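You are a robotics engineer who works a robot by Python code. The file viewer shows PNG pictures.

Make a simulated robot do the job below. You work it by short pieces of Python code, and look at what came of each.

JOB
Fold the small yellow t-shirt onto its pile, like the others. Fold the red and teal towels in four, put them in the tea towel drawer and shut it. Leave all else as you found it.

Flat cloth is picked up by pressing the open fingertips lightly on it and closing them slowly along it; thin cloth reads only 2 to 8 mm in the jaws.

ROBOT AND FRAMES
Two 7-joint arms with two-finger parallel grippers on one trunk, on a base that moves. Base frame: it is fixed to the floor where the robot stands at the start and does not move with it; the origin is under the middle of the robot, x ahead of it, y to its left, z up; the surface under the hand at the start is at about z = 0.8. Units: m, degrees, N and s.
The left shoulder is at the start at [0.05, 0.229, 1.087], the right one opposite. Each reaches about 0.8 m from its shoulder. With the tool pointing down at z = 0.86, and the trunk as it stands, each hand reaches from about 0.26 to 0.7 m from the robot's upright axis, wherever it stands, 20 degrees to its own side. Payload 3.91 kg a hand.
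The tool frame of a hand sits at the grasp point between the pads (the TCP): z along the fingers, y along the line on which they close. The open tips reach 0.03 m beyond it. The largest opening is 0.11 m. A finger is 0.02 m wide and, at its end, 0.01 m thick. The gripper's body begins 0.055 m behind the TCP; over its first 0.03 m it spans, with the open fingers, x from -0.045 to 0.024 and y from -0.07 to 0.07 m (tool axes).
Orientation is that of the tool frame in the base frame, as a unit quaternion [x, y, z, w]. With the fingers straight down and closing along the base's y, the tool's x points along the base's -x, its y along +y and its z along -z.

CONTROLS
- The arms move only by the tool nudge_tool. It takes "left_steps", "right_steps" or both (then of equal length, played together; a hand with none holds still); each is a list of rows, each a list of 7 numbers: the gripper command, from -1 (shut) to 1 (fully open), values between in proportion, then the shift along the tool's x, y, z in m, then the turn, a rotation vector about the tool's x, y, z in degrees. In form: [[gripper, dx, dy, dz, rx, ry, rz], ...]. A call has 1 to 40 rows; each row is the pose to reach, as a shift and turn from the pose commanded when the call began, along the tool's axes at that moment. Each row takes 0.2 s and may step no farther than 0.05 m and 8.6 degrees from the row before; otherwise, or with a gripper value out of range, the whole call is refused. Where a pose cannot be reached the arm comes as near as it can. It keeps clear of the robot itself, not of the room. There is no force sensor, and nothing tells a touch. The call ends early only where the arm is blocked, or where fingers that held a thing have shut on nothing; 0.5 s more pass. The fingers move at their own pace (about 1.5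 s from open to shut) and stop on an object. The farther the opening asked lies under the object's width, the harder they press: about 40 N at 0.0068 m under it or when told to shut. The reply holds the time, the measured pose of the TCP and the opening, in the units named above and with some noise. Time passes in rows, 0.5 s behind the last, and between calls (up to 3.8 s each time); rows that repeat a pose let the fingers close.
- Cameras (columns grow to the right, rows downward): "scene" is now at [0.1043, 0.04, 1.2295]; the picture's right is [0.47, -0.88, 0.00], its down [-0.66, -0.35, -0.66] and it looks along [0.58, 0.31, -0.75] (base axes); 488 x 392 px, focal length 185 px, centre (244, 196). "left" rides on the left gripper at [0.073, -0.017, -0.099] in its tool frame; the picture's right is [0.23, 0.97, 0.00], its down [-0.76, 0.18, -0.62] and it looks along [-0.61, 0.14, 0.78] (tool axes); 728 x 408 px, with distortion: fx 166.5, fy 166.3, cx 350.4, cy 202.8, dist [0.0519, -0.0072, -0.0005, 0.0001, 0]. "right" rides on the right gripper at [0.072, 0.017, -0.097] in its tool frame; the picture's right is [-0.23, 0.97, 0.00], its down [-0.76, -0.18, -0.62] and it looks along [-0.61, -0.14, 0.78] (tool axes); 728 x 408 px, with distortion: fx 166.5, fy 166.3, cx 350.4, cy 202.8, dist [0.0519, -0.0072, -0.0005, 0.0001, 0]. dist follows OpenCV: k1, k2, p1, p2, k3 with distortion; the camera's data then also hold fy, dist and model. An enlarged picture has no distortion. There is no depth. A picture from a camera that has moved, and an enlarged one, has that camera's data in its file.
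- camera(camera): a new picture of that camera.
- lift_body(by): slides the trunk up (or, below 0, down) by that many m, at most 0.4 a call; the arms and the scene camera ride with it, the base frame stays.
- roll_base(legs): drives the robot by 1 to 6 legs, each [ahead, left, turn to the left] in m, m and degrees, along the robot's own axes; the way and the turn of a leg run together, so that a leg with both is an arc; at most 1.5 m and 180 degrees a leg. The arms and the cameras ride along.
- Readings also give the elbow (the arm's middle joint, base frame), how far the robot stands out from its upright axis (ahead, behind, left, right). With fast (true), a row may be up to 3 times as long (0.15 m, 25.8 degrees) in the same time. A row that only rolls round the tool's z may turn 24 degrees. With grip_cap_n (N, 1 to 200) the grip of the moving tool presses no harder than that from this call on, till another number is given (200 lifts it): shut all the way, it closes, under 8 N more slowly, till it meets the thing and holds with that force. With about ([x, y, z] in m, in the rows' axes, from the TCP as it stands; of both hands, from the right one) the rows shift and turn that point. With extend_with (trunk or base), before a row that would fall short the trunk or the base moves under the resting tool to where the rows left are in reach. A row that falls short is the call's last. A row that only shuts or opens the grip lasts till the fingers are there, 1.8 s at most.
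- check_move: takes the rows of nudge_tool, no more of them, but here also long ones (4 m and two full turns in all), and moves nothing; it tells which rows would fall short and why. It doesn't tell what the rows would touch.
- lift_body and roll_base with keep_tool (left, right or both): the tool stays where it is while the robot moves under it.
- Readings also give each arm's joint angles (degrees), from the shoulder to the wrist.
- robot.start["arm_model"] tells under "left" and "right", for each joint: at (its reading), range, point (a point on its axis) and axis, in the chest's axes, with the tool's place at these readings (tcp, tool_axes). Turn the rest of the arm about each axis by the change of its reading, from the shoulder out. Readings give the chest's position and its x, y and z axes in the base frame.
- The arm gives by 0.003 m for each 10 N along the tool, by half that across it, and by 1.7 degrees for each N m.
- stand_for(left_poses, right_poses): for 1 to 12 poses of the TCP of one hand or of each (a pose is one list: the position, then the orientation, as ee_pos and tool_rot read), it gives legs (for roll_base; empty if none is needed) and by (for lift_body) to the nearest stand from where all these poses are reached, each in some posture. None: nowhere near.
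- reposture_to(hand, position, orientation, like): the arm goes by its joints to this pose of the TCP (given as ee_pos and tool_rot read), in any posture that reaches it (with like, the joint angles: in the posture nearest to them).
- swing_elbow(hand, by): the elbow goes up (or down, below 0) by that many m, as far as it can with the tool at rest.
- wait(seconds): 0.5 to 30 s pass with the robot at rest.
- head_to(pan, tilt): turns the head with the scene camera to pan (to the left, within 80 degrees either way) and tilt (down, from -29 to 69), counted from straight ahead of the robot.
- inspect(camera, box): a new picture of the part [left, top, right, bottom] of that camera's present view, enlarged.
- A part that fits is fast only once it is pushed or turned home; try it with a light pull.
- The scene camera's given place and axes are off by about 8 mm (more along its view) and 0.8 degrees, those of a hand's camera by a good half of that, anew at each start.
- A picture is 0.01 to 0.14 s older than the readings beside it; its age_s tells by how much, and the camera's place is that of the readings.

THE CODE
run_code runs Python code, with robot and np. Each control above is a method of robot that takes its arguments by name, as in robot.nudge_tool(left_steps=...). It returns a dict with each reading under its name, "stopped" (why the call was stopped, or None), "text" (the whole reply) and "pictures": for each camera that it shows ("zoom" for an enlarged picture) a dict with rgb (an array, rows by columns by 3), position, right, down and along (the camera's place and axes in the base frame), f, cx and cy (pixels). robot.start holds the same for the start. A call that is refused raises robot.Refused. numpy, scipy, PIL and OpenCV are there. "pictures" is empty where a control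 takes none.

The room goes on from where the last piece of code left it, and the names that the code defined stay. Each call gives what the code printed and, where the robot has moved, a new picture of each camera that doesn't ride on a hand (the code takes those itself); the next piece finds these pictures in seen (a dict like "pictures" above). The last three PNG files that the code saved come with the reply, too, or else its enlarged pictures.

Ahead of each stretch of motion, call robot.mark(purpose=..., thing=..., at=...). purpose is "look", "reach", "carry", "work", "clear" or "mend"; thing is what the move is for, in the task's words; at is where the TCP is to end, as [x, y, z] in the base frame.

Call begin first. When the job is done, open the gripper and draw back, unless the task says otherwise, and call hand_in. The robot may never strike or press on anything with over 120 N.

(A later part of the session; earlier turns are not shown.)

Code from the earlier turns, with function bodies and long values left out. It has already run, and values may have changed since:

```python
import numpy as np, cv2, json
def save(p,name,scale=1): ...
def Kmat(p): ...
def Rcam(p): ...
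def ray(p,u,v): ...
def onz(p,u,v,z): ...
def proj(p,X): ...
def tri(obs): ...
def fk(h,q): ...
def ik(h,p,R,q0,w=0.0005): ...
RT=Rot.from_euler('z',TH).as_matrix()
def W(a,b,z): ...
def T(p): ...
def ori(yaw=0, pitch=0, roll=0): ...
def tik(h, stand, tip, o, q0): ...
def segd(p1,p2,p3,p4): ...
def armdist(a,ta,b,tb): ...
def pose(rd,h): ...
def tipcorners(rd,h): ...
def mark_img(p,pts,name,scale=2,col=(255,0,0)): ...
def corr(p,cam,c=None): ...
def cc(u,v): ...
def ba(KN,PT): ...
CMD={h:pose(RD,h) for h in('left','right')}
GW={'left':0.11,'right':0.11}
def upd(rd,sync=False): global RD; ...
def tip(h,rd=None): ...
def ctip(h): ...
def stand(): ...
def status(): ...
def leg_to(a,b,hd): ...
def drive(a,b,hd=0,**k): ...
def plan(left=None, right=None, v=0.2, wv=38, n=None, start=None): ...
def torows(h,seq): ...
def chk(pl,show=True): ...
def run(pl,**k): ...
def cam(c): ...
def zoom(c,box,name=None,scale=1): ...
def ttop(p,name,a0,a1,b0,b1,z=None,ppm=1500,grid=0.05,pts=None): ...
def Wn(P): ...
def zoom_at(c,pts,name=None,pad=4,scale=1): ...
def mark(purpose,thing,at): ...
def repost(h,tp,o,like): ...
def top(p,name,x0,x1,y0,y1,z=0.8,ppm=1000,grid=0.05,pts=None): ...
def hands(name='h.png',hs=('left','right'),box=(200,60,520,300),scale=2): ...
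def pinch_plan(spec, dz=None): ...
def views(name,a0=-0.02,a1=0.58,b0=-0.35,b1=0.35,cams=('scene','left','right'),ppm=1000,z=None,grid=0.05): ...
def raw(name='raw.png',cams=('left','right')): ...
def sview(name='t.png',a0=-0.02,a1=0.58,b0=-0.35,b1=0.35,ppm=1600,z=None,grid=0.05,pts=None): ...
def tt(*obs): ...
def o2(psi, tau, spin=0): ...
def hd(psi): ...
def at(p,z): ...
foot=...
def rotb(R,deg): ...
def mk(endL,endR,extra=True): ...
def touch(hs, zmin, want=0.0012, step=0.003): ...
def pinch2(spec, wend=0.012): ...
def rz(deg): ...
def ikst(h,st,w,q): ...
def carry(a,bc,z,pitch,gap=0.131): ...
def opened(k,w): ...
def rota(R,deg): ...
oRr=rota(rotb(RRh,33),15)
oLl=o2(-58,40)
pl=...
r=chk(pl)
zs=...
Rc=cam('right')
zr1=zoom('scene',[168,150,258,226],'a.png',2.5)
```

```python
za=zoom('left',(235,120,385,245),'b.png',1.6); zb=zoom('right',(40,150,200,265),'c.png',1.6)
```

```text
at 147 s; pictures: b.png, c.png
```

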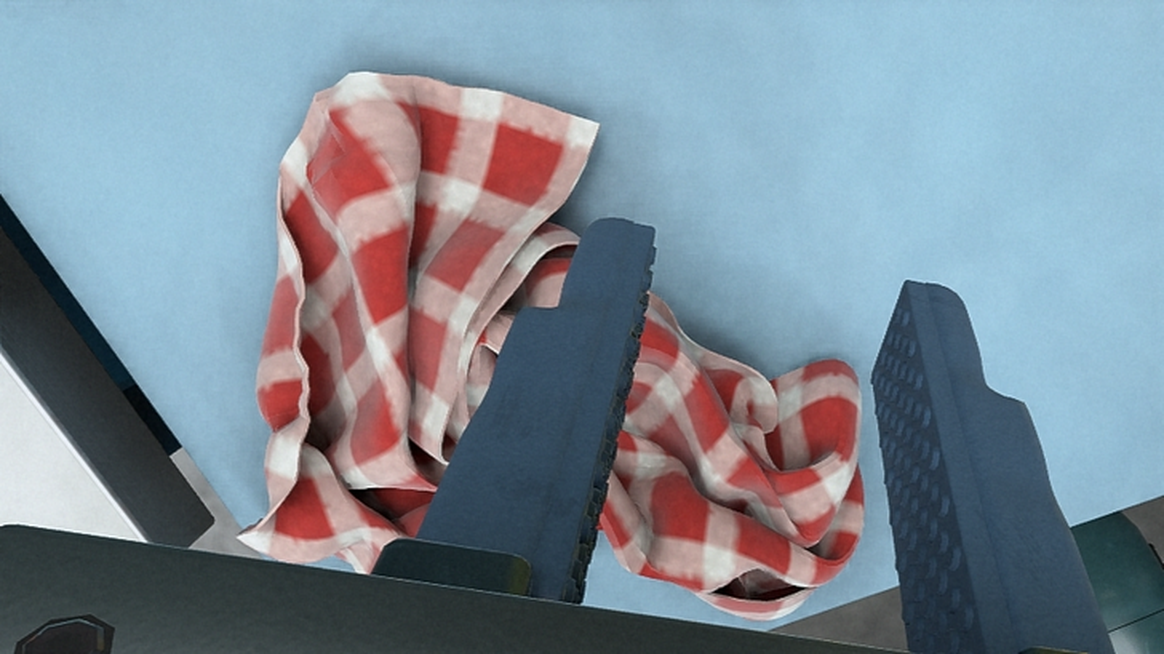

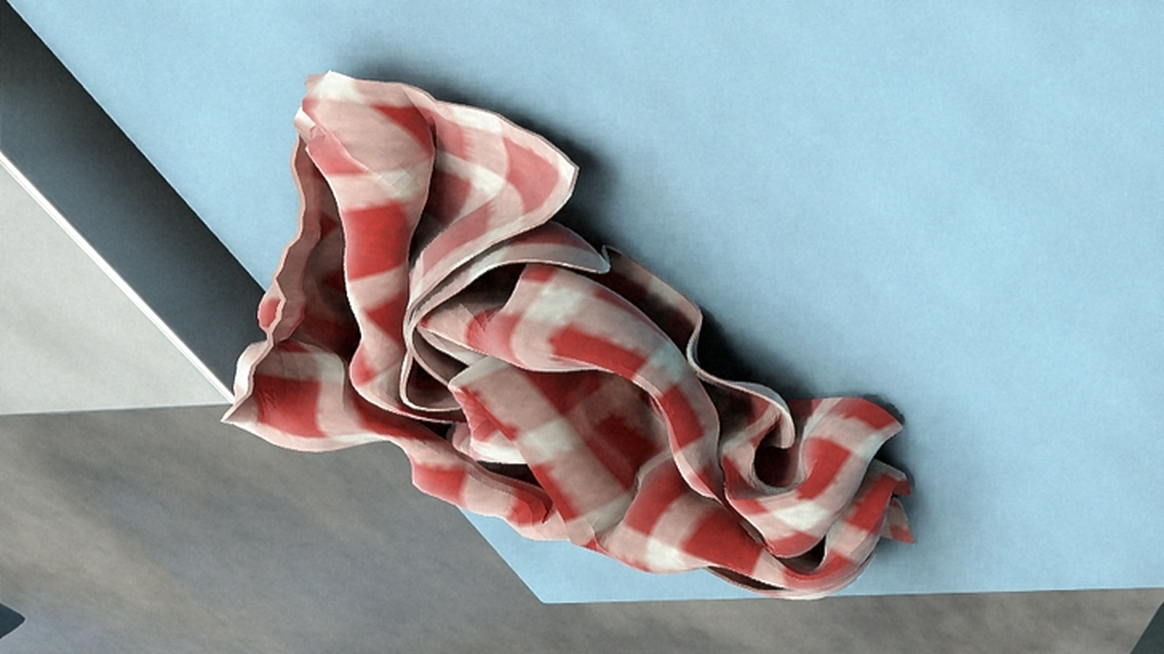

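```python
print('c1',tt((zr1,1018/2.5,305/2.5),(za,599/1.6,124/1.6),(zb,578/1.6,168/1.6)))
print('bend',tt((zr1,905/2.5,105/2.5),(za,350/1.6,73/1.6),(zb,328/1.6,72/1.6)))
X,e=tri([(za,238/1.6,537/1.6),(zb,222/1.6,420/1.6)]); print('c2',T(X),e,proj(zr1,X)*2.5)
X,e=tri([(zr1,592/2.5,937/2.5),(zb,915/1.6,542/1.6)]); print('c3',T(X),e)
zoom('scene',[176,152,208,180],'a.png',2); zoom('left',(238,200,290,236),'b.png',1.3); zoom('right',(45,195,100,232),'c.png',1.3)
```

```text
c1 (array([0.2336, 0.412 , 0.8103]), [0.0052, 0.0059, 0.0033])
bend (array([0.2765, 0.4815, 0.8122]), [0.0053, 0.0068, 0.0025])
c2 [0.14437088 0.59733105 0.842     ] [0.0026, 0.0026] [[214.93809473 136.71834526]]
c3 [0.0375272 0.3844862 0.8001   ] [0.0015, 0.0015]
at 147 s; pictures: a.png, b.png, c.png
```

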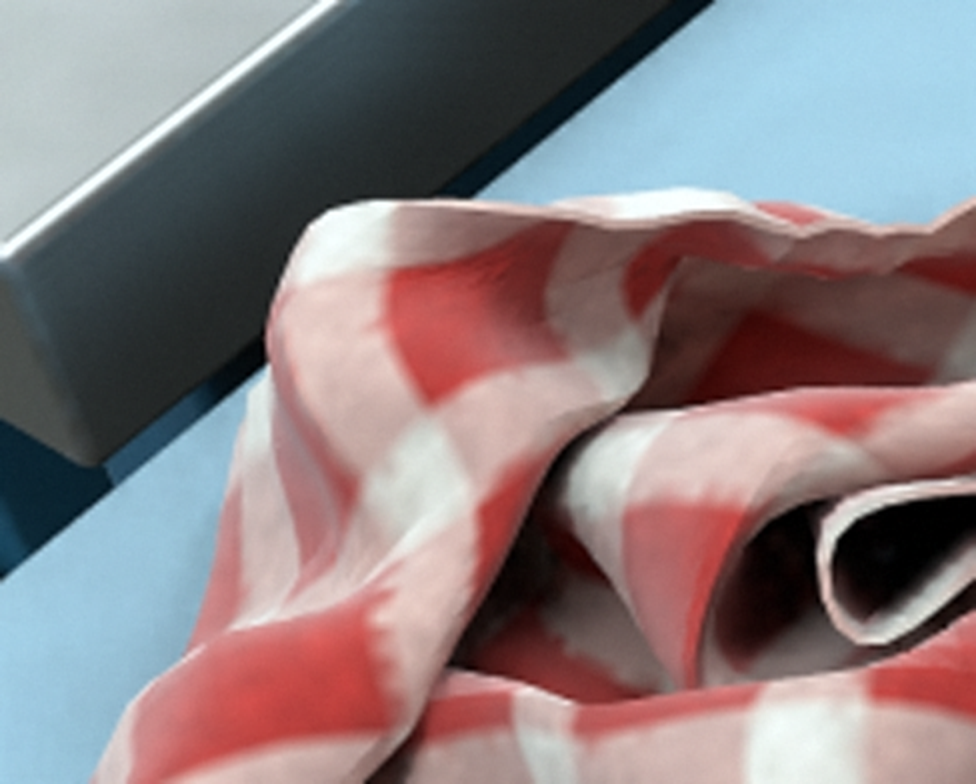

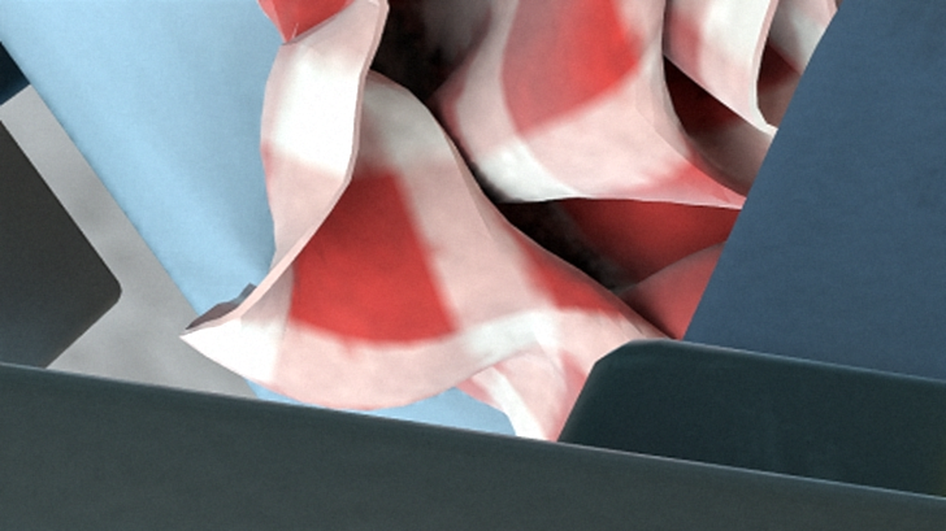

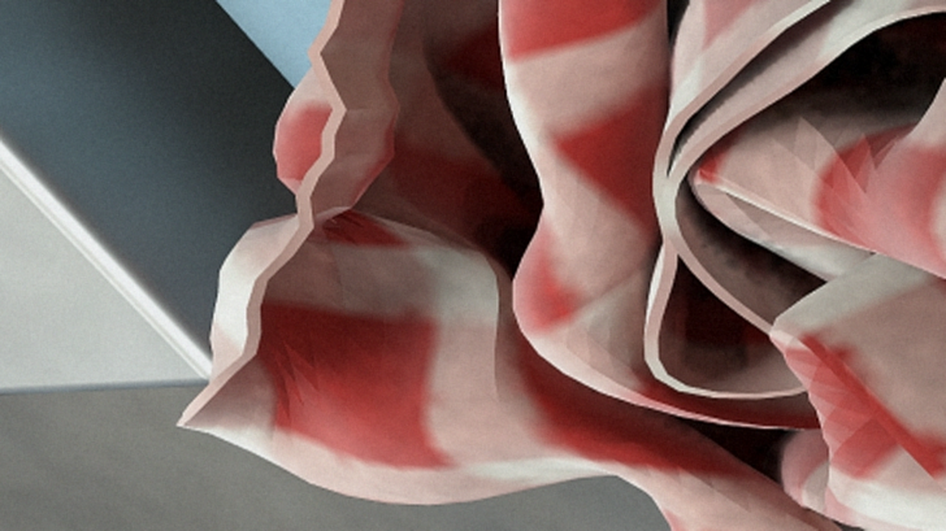

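```python
c1=np.array([0.235,0.411,0]); dg=hd(100)
pc=c1+dg*0.011
pl=plan(left=[(at(pc+[0,-0.005,0],0.88),o2(5,0),0.044),(at(pc,0.835),o2(10,0),0.044)],v=[0.22,0.15]); r=chk(pl)
if 'every row' in r['text']:
    mark('reach','red towel, free corner',at(pc,0.83))
    run(pl); status()
    Lc=zoom('left',(200,40,500,260),'a.png',1.5)
    ttop(Lc,'t.png',0.15,0.32,0.33,0.52,z=0.808,ppm=4000,grid=0.02,pts=foot('left',0.808))
    zs=zoom_at('scene',[(0.15,0.35,0.8),(0.32,0.35,0.8),(0.15,0.52,0.85),(0.32,0.52,0.85)],'b.png',scale=2)
```

```text
8 rows: every row is in reach
t 148.9 stand [-0.213  0.118  0.     1.158]
left tip [0.2326 0.4212 0.8349] cmd [0.2331 0.4218 0.835 ] rot err 0.3 w 0.0449 q [83.5, 59.5, -100.5, 101.8, -96.6, 75.2, 53.3] elb [0.01 0.61 1.14]
right tip [ 0.2673 -0.1041  1.0015] cmd [ 0.2674 -0.104   1.0016] rot err 0.0 w 0.0403 q [107.4, 52.7, -101.0, 108.4, -87.8, 81.3, 47.5] elb [ 0.03 -0.34  1.22]
at 149 s; pictures: scene, a.png, t.png, b.png
```

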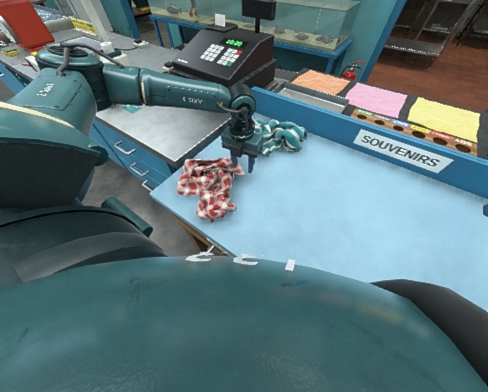

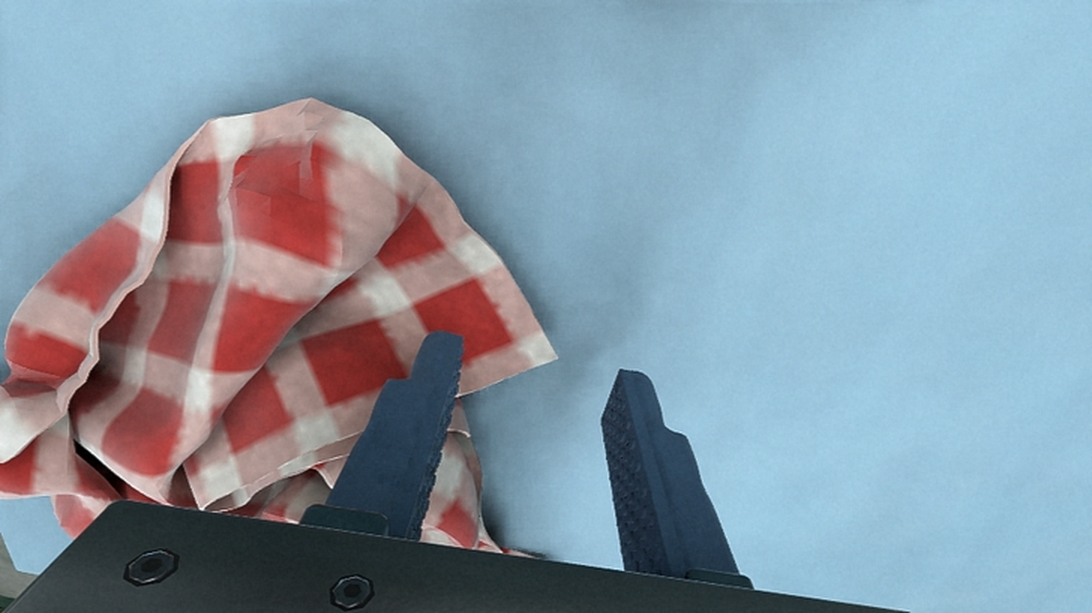

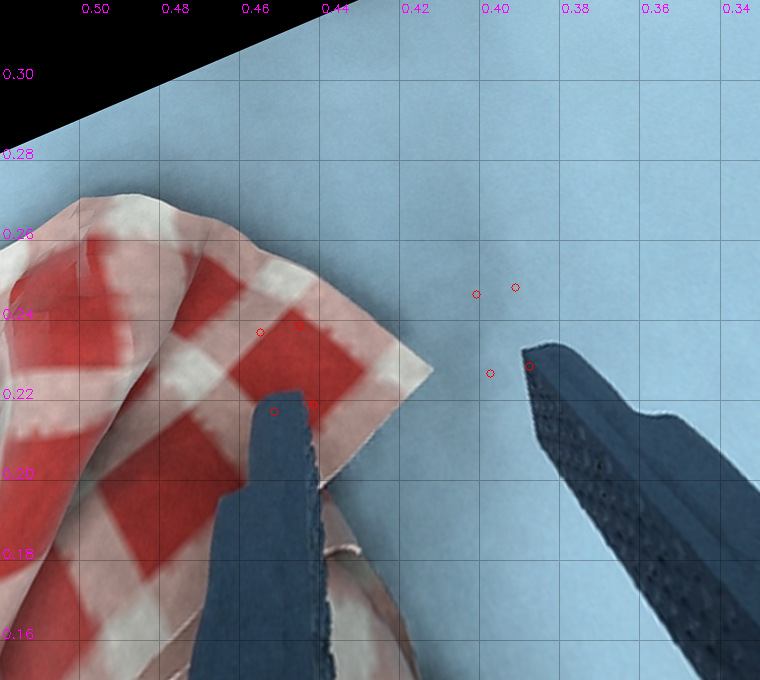

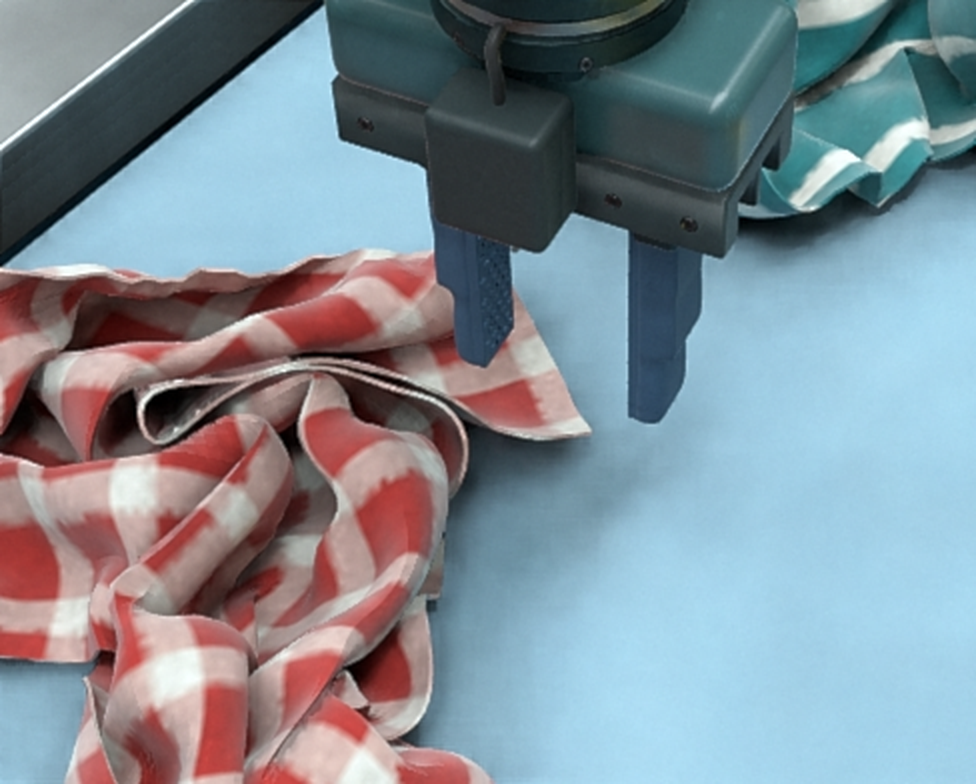

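```python
pl=plan(left=[((0.229,0.418,0.808),o2(0,0),0.044),((0.229,0.418,0.7985),o2(0,0),0.044)],n=[2,2]); run(pl); status()
d=tip('left')[2]-ctip('left')[2]
if d>0.0008:
    run(pinch2({'left':(0,0.020,0)},wend=0.003)); status()
zoom('left',(250,120,450,260),'a.png',1.5); zs=zoom_at('scene',[(0.15,0.35,0.8),(0.32,0.35,0.8),(0.15,0.52,0.85),(0.32,0.52,0.85)],'b.png',scale=2)
```

```text
t 150.0 stand [-0.213  0.118  0.     1.158]
left tip [0.2293 0.4177 0.8014] cmd [0.229  0.418  0.7985] rot err 0.4 w 0.0449 q [79.8, 58.0, -101.9, 100.5, -99.9, 71.0, 44.8] elb [0.01 0.6  1.12]
right tip [ 0.267  -0.1043  1.002 ] cmd [ 0.2674 -0.104   1.0016] rot err 0.1 w 0.0403 q [107.4, 52.7, -101.0, 108.4, -87.9, 81.3, 47.5] elb [ 0.03 -0.34  1.22]
t 151.9 stand [-0.213  0.118  0.     1.158]
left tip [0.23   0.4365 0.8013] cmd [0.229  0.438  0.7985] rot err 0.5 w 0.0 q [79.5, 60.4, -101.5, 99.5, -99.1, 70.3, 40.9] elb [0.   0.61 1.12]
right tip [ 0.267  -0.1043  1.0017] cmd [ 0.2674 -0.104   1.0016] rot err 0.0 w 0.0403 q [107.4, 52.7, -101.0, 108.4, -87.8, 81.3, 47.5] elb [ 0.03 -0.34  1.22]
at 152 s; pictures: scene, a.png, b.png
```

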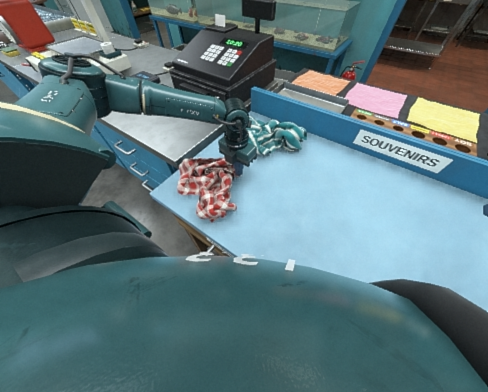

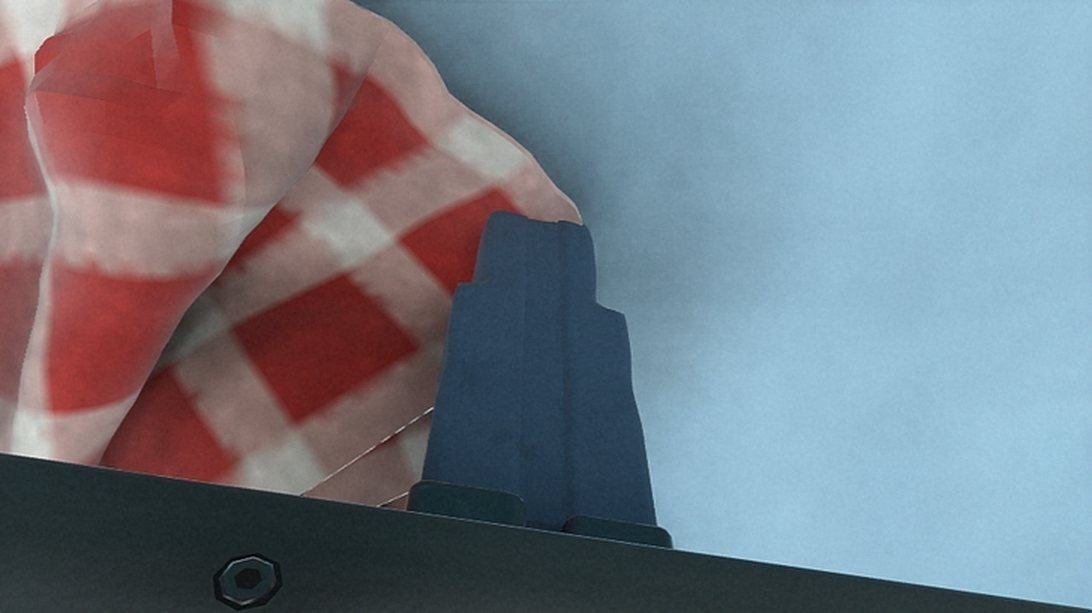

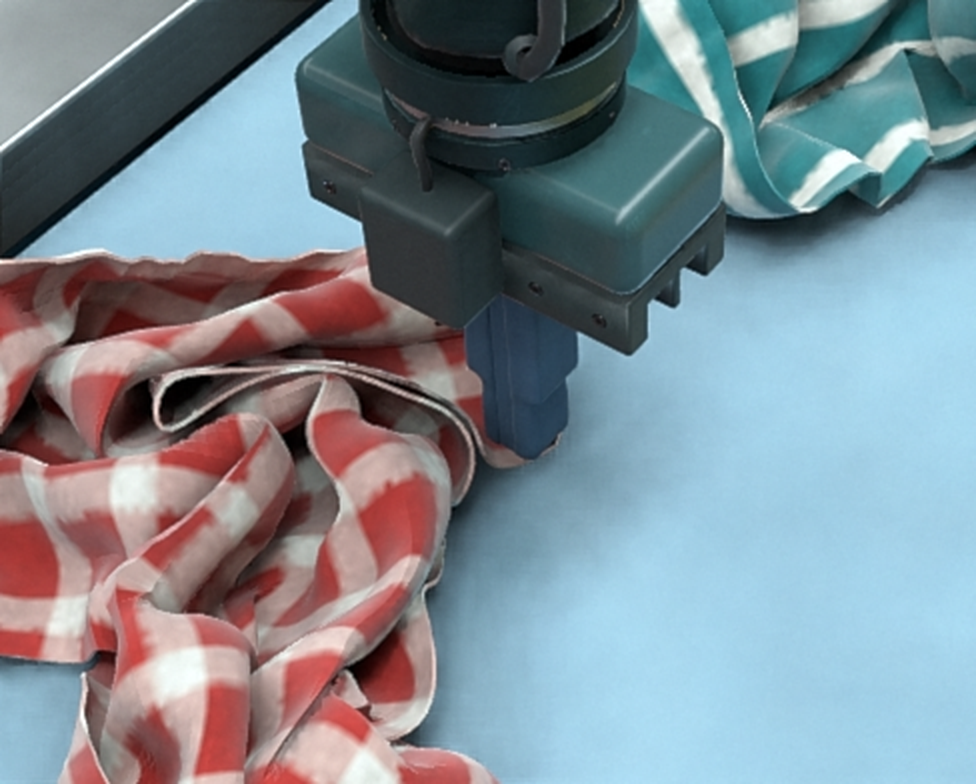

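```python
mark('mend','red towel, free corner',(0.229,0.445,0.83))
run(plan(left=[((0.229,0.438,0.812),o2(0,0),0.0),((0.229,0.44,0.822),o2(0,0),0.04)],n=[1,3])); status()
Lc=zoom('left',(250,110,450,250),'a.png',1.5); zs=zoom_at('scene',[(0.17,0.39,0.8),(0.29,0.39,0.8),(0.17,0.50,0.83),(0.29,0.50,0.83)],'b.png',scale=2)
ttop(Lc,'t.png',0.15,0.32,0.36,0.52,z=0.801,ppm=4000,grid=0.02,pts=foot('left',0.801))
```

```text
t 153.0 stand [-0.213  0.118  0.     1.158]
left tip [0.2294 0.44   0.8224] cmd [0.229 0.44  0.822] rot err 0.3 w 0.0397 q [81.5, 61.9, -100.3, 101.3, -97.9, 73.2, 40.8] elb [-0.    0.61  1.13]
right tip [ 0.2674 -0.104   1.0017] cmd [ 0.2674 -0.104   1.0016] rot err 0.0 w 0.0403 q [107.4, 52.6, -101.0, 108.4, -87.8, 81.3, 47.5] elb [ 0.03 -0.34  1.22]
at 153 s; pictures: scene, a.png, b.png, t.png
```

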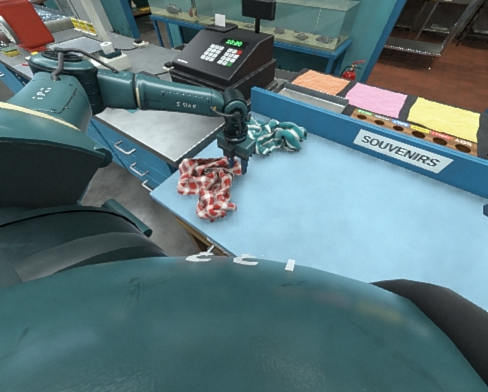

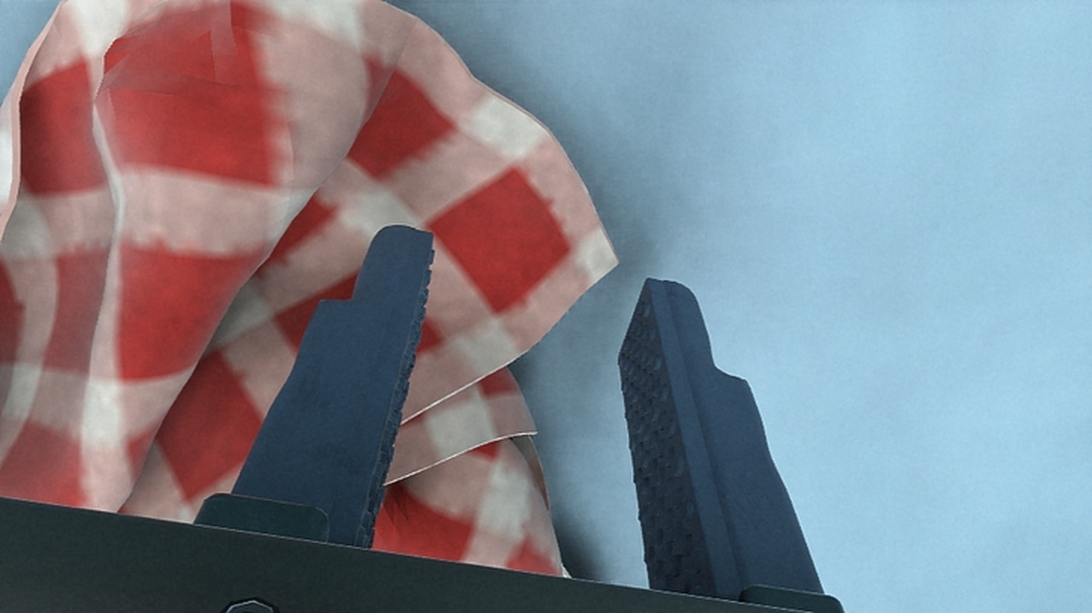

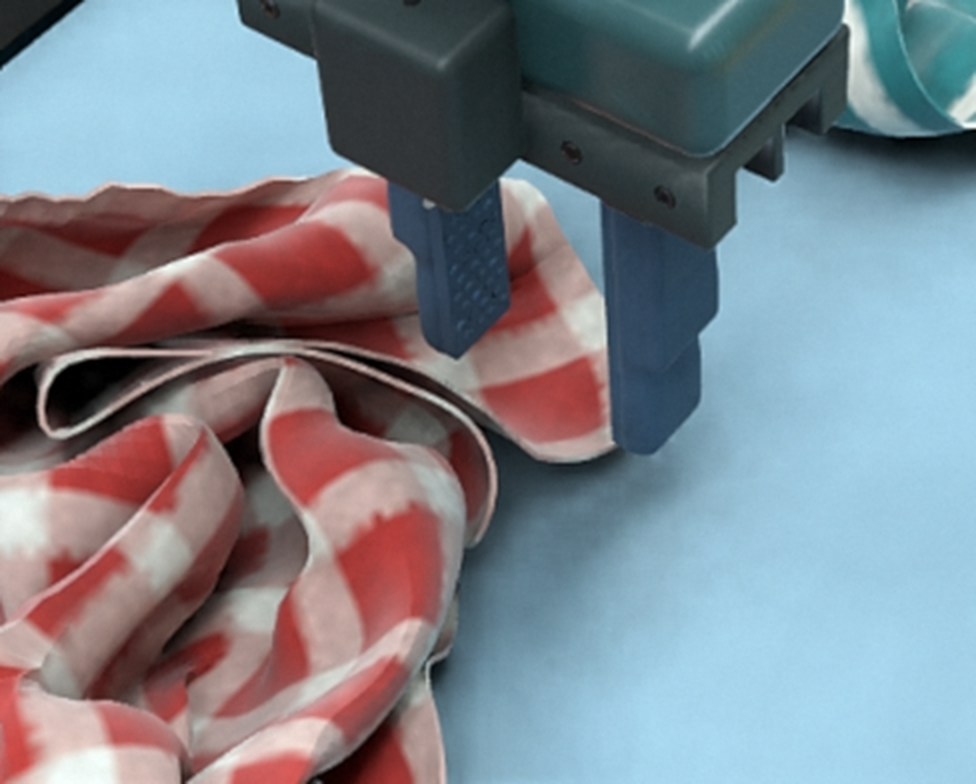

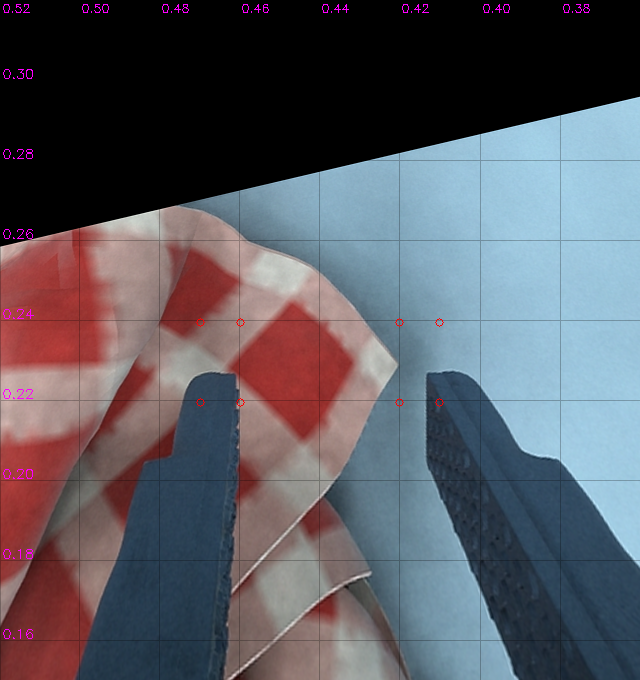

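```python
pl=plan(left=[((0.229,0.449,0.808),o2(0,0),0.034),((0.229,0.449,0.7985),o2(0,0),0.034)],n=[2,2]); run(pl); status()
d=tip('left')[2]-ctip('left')[2]
zoom('left',(250,120,450,260),'c.png',1.5)
if d>0.0008:
    run(pinch2({'left':(0,0.006,0)},wend=0.003)); status()
zoom('left',(250,120,450,260),'a.png',1.5); zs=zoom_at('scene',[(0.17,0.39,0.8),(0.29,0.39,0.8),(0.17,0.50,0.83),(0.29,0.50,0.83)],'b.png',scale=2)
```

```text
t 154.1 stand [-0.213  0.118  0.     1.158]
left tip [0.2292 0.4487 0.8012] cmd [0.229  0.449  0.7985] rot err 0.3 w 0.0336 q [79.0, 61.8, -100.9, 99.0, -99.0, 70.3, 39.3] elb [-0.    0.61  1.12]
right tip [ 0.2671 -0.1043  1.002 ] cmd [ 0.2674 -0.104   1.0016] rot err 0.1 w 0.0403 q [107.4, 52.7, -101.0, 108.4, -87.8, 81.3, 47.5] elb [ 0.03 -0.34  1.22]
t 156.7 stand [-0.213  0.118  0.     1.158]
left tip [0.2298 0.4541 0.8012] cmd [0.229  0.455  0.7985] rot err 0.4 w 0.0 q [78.8, 62.3, -100.6, 98.4, -98.4, 70.2, 37.9] elb [-0.01  0.61  1.12]
right tip [ 0.267  -0.1042  1.0018] cmd [ 0.2674 -0.104   1.0016] rot err 0.0 w 0.0403 q [107.4, 52.7, -101.0, 108.4, -87.8, 81.3, 47.5] elb [ 0.03 -0.34  1.22]
at 157 s; pictures: scene, c.png, a.png, b.png
```

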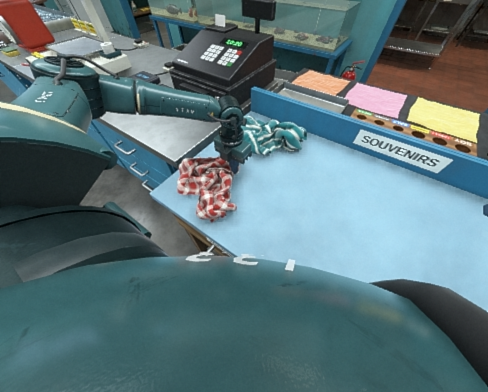

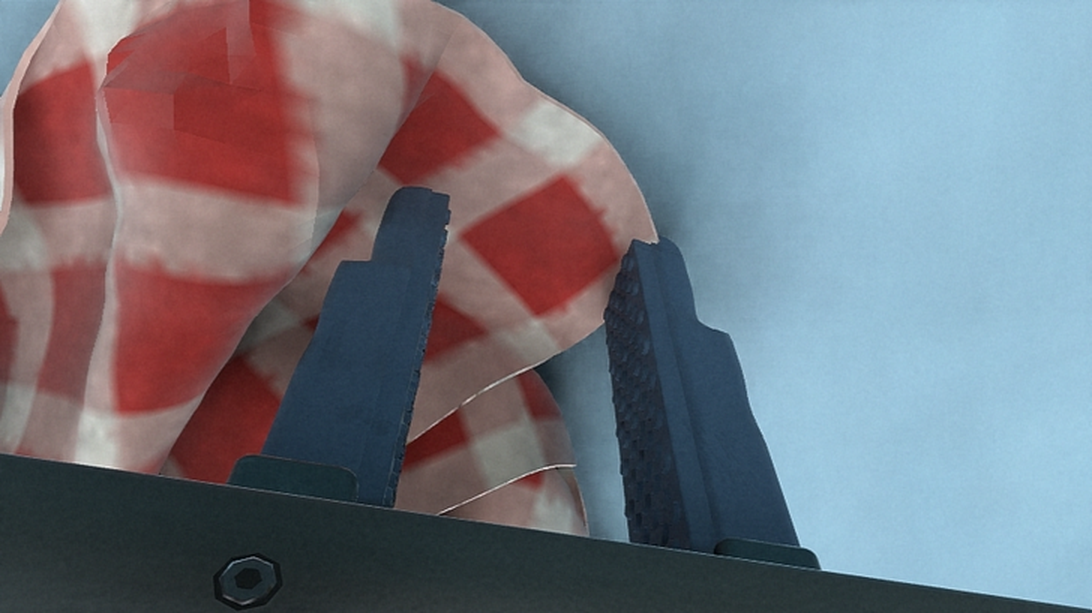

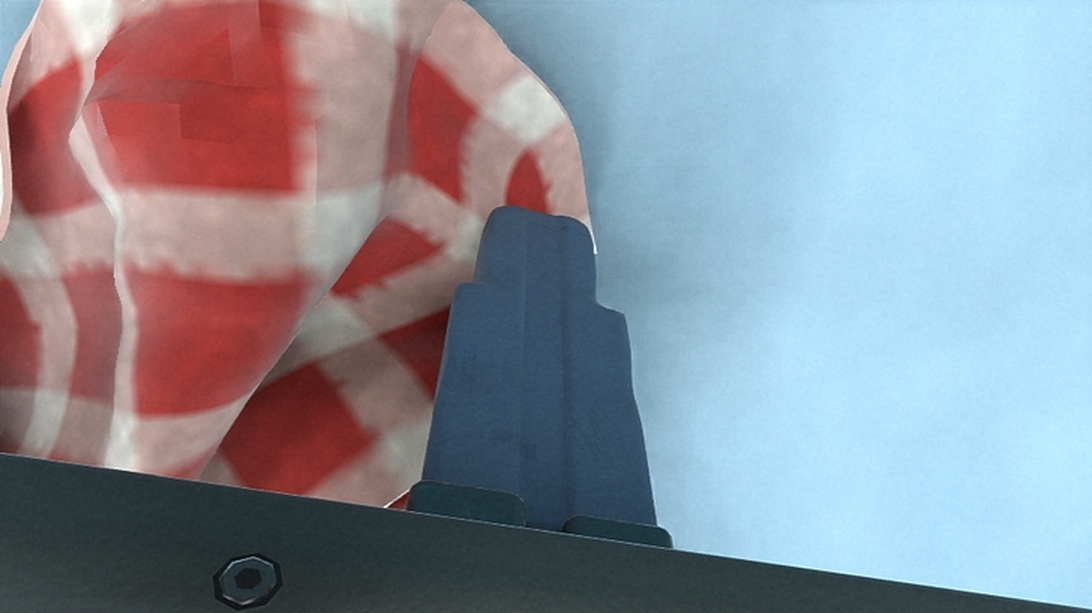

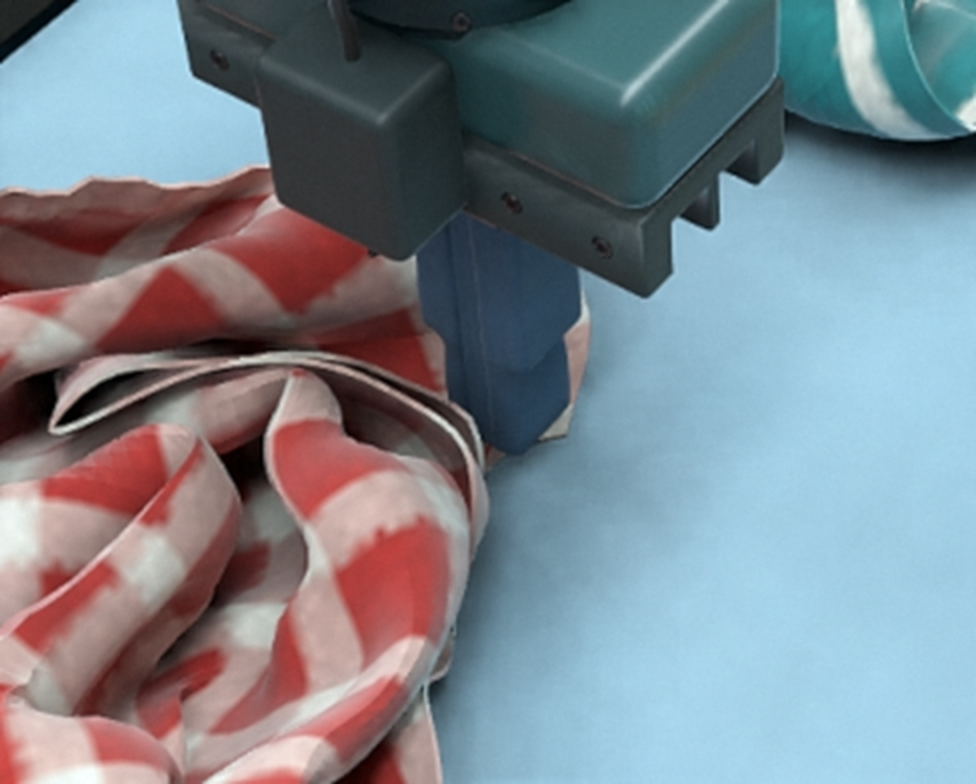

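```python
run(plan(left=[((0.23,0.445,0.84),o2(0,0),0.0)],v=0.08)); status()
zoom('left',(250,120,450,260),'a.png',1.5); zs=zoom_at('scene',[(0.17,0.39,0.8),(0.29,0.39,0.8),(0.17,0.50,0.86),(0.29,0.50,0.86)],'b.png',scale=2)
```

```text
t 157.9 stand [-0.213  0.118  0.     1.156]
left tip [0.2296 0.4447 0.8407] cmd [0.23  0.445 0.84 ] rot err 0.3 w 0.0 q [84.8, 63.1, -100.9, 101.9, -95.6, 75.2, 39.8] elb [-0.01  0.62  1.14]
right tip [ 0.2674 -0.1039  1.0018] cmd [ 0.2674 -0.104   1.0016] rot err 0.0 w 0.0403 q [107.6, 52.6, -100.9, 108.4, -87.6, 81.5, 47.4] elb [ 0.03 -0.34  1.21]
at 158 s; pictures: scene, a.png, b.png
```

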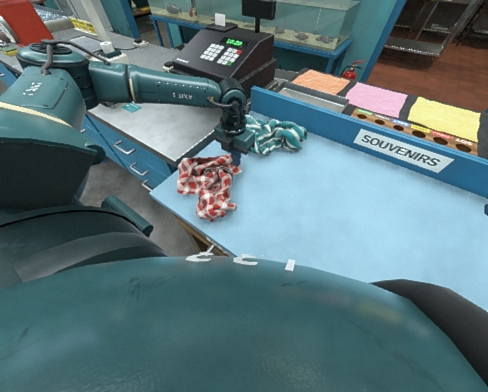

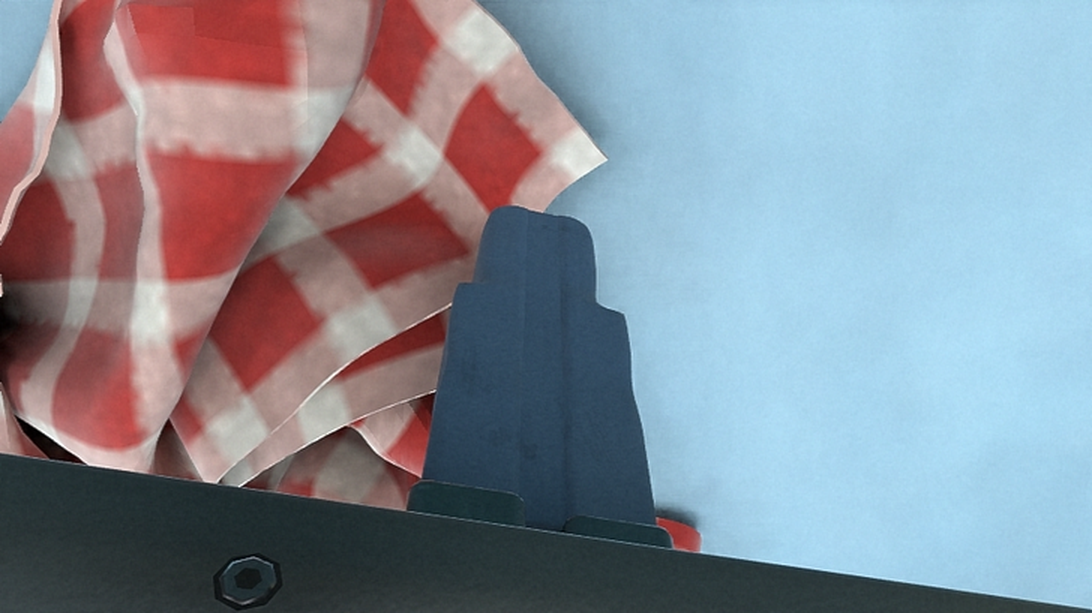

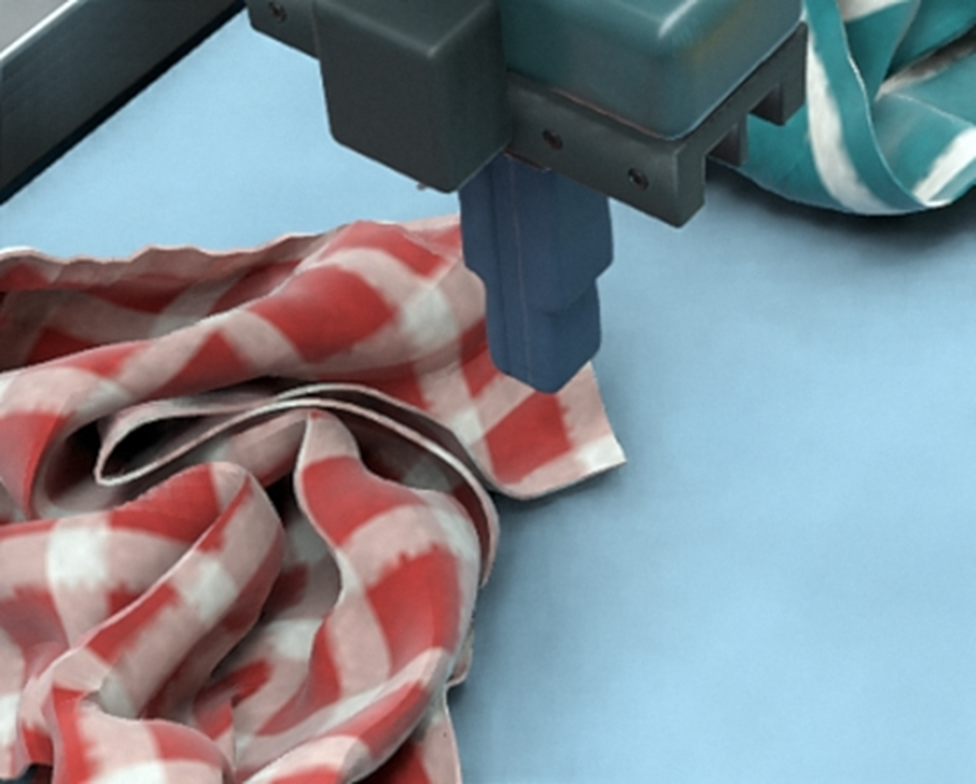

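```python
Lc=zoom('left',(180,30,480,250),'a.png',1.5)
ttop(Lc,'t.png',0.17,0.32,0.38,0.55,z=0.802,ppm=5000,grid=0.01)
Ls=zoom('left',(250,120,450,260))
print(tt((zs,625/2,462/2),(Ls,607/1.5,160/1.5)))
```

```text
(array([0.2399, 0.4259, 0.808 ]), [0.004, 0.004])
at 158 s; pictures: a.png, t.png
```

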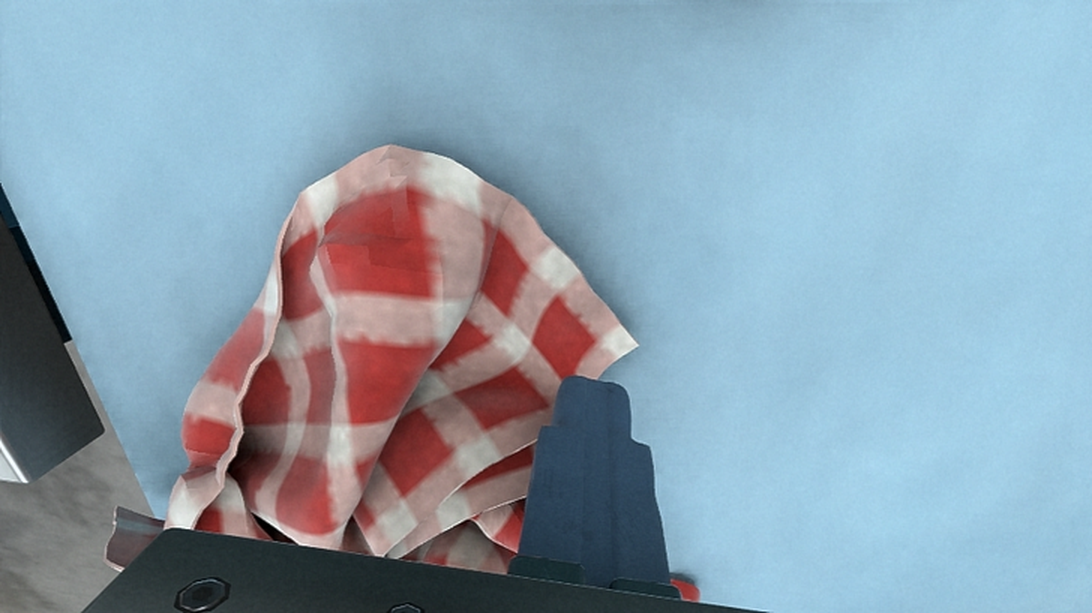

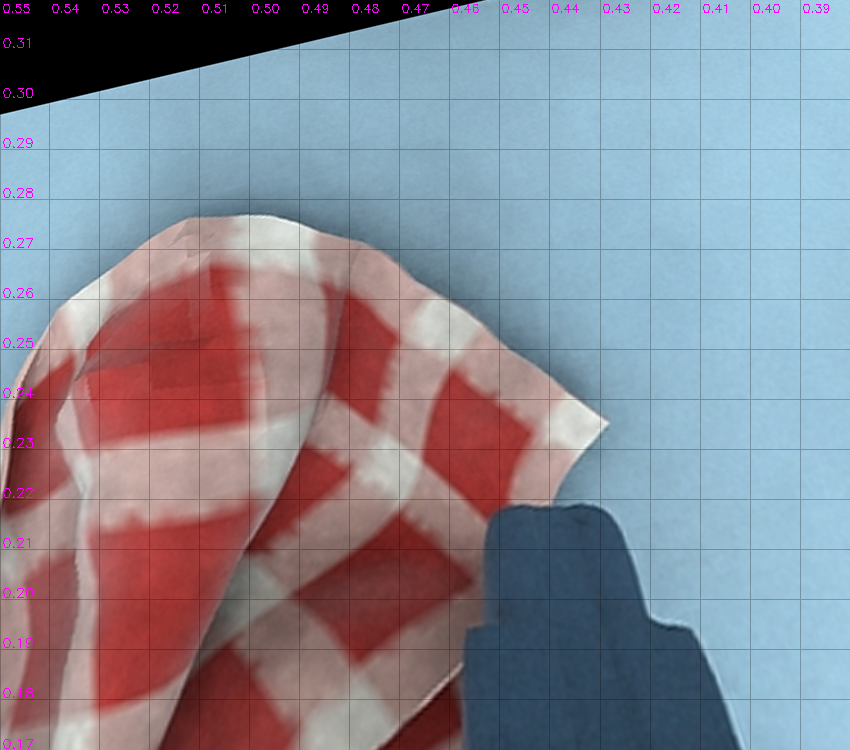

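```python
def pinch3(spec,wend=0.004,step=0.0042):
    out={}; w0=max(GW[h] for h in spec); N=int(np.ceil((w0-0.0125)/step))
    for h,sh in spec.items():
        p,R=CMD[h]; sh=RT@np.array(sh,float); seq=[]
        for i in range(1,N+1):
            w=GW[h]+(0.0125-GW[h])*i/N; f=min(1,(GW[h]-w)/(GW[h]-wend)); seq.append((p+sh*f,R,w))
        out[h]=seq+[(p+sh,R,0.0)]*3
    return out
pl=plan(left=[((0.249,0.466,0.832),o2(-35,0),0.058),((0.249,0.467,0.808),o2(-35,0),0.058),((0.249,0.467,0.7997),o2(-35,0),0.058)],n=[5,2,2]); run(pl); status()
zoom('left',(250,120,450,260),'c.png',1.5)
run(pinch3({'left':(0,0,0)})); status()
zoom('left',(250,120,450,260),'a.png',1.5); zs=zoom_at('scene',[(0.19,0.41,0.8),(0.31,0.41,0.8),(0.19,0.52,0.83),(0.31,0.52,0.83)],'b.png',scale=2)
```

```text
t 159.9 stand [-0.213  0.118  0.     1.158]
left tip [0.2495 0.4666 0.8014] cmd [0.249  0.467  0.7997] rot err 0.2 w 0.058 q [80.5, 60.1, -102.1, 92.6, -96.1, 69.9, -1.0] elb [0.01 0.61 1.13]
right tip [ 0.2672 -0.104   1.002 ] cmd [ 0.2674 -0.104   1.0016] rot err 0.1 w 0.0403 q [107.4, 52.6, -101.0, 108.4, -87.9, 81.3, 47.5] elb [ 0.03 -0.34  1.22]
t 164.8 stand [-0.213  0.118  0.     1.158]
left tip [0.2503 0.4665 0.8011] cmd [0.249  0.467  0.7997] rot err 0.2 w 0.0025 q [80.4, 60.1, -102.0, 92.4, -95.9, 70.0, -1.0] elb [0.01 0.61 1.12]
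right tip [ 0.2671 -0.1042  1.0017] cmd [ 0.2674 -0.104   1.0016] rot err 0.0 w 0.0403 q [107.4, 52.6, -101.0, 108.4, -87.8, 81.3, 47.5] elb [ 0.03 -0.34  1.22]
at 165 s; pictures: scene, c.png, a.png, b.png
```

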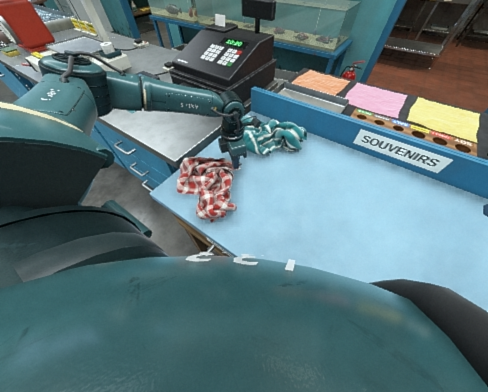

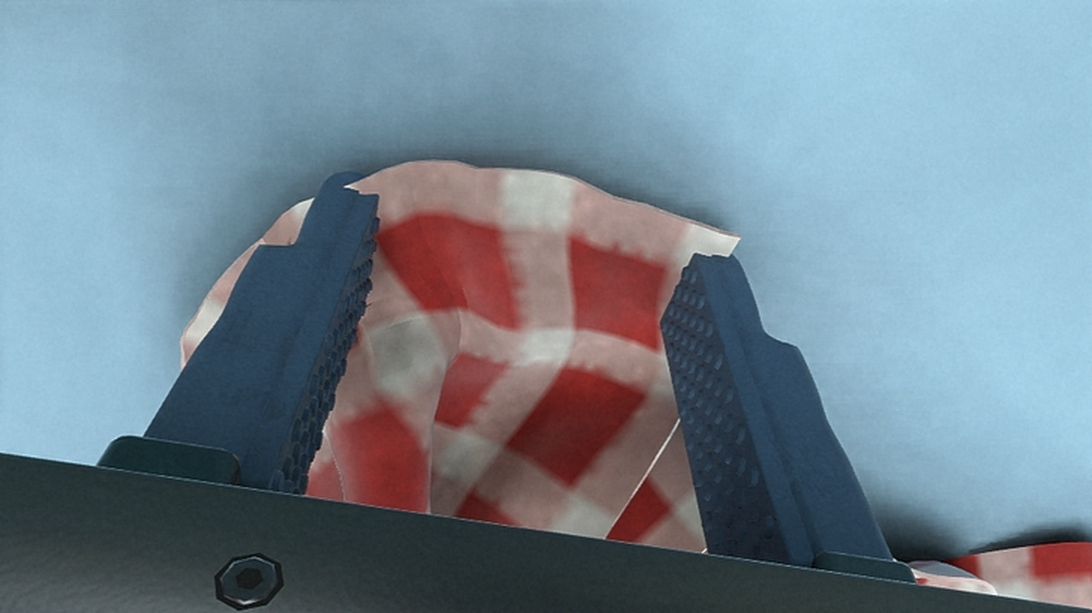

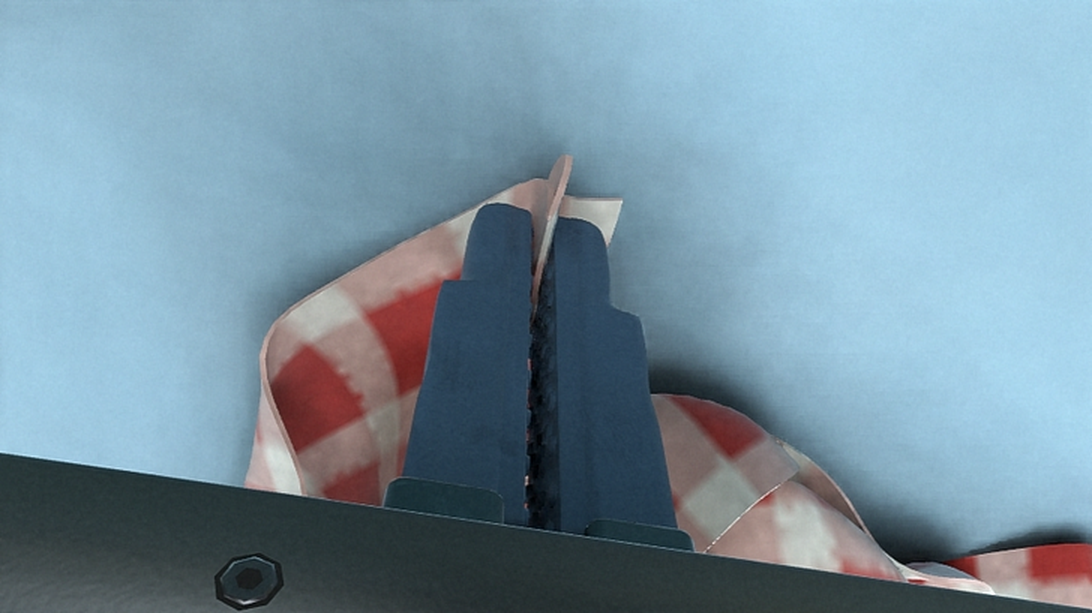

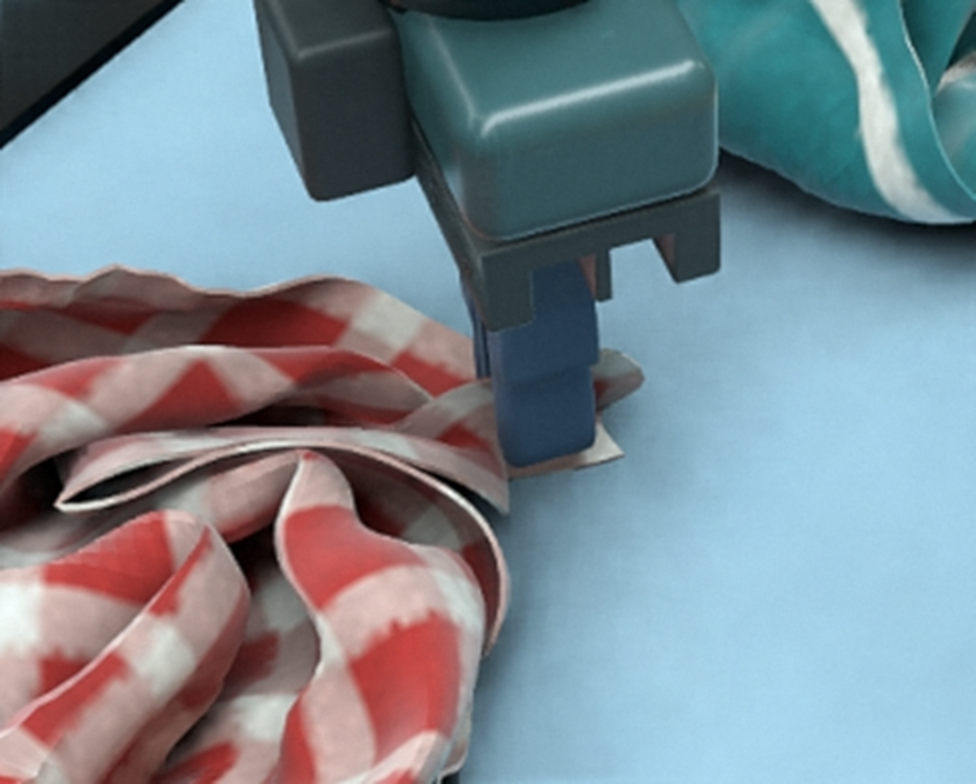

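```python
pl=plan(left=[((0.25,0.44,0.88),o2(-38,12),0),((0.27,0.33,1.05),o2(-50,40),0),((0.28,0.18,1.22),o2(-60,65),0)],
        right=[((0.27,-0.11,1.0),o2(15,20),0.04),((0.26,-0.11,1.0),o2(45,45),0.045),((0.24,-0.08,1.0),o2(65,75),0.05)],v=0.22); r=chk(pl)
if 'every row' in r['text']:
    mark('work','red towel, hang it out by a corner',(0.27,0.2,1.35))
    run(pl); upd(robot.lift_body(by=0.12),sync=True); upd(robot.head_to(pan=5,tilt=38),sync=True); status()
    zs=zoom_at('scene',[(0.28,0.35,0.8),(0.28,0.0,0.8),(0.28,0.3,1.36),(0.28,0.05,1.36)],'a.png',scale=2.5); raw()
```

```text
14 rows: every row is in reach
t 171.9 stand [-0.213  0.118  0.     1.278]
left tip [0.2804 0.1796 1.3401] cmd [0.2804 0.1796 1.3401] rot err 0.0 w 0.0025 q [102.7, 54.2, -75.5, 111.5, -75.0, 45.1, 1.8] elb [0.03 0.59 1.33]
right tip [ 0.2396 -0.0802  1.1196] cmd [ 0.2396 -0.0802  1.1196] rot err 0.0 w 0.0504 q [74.8, 81.9, -92.8, 113.8, -13.5, 30.8, -94.6] elb [-0.1  -0.41  1.26]
at 173 s; pictures: scene, a.png, raw.png
```

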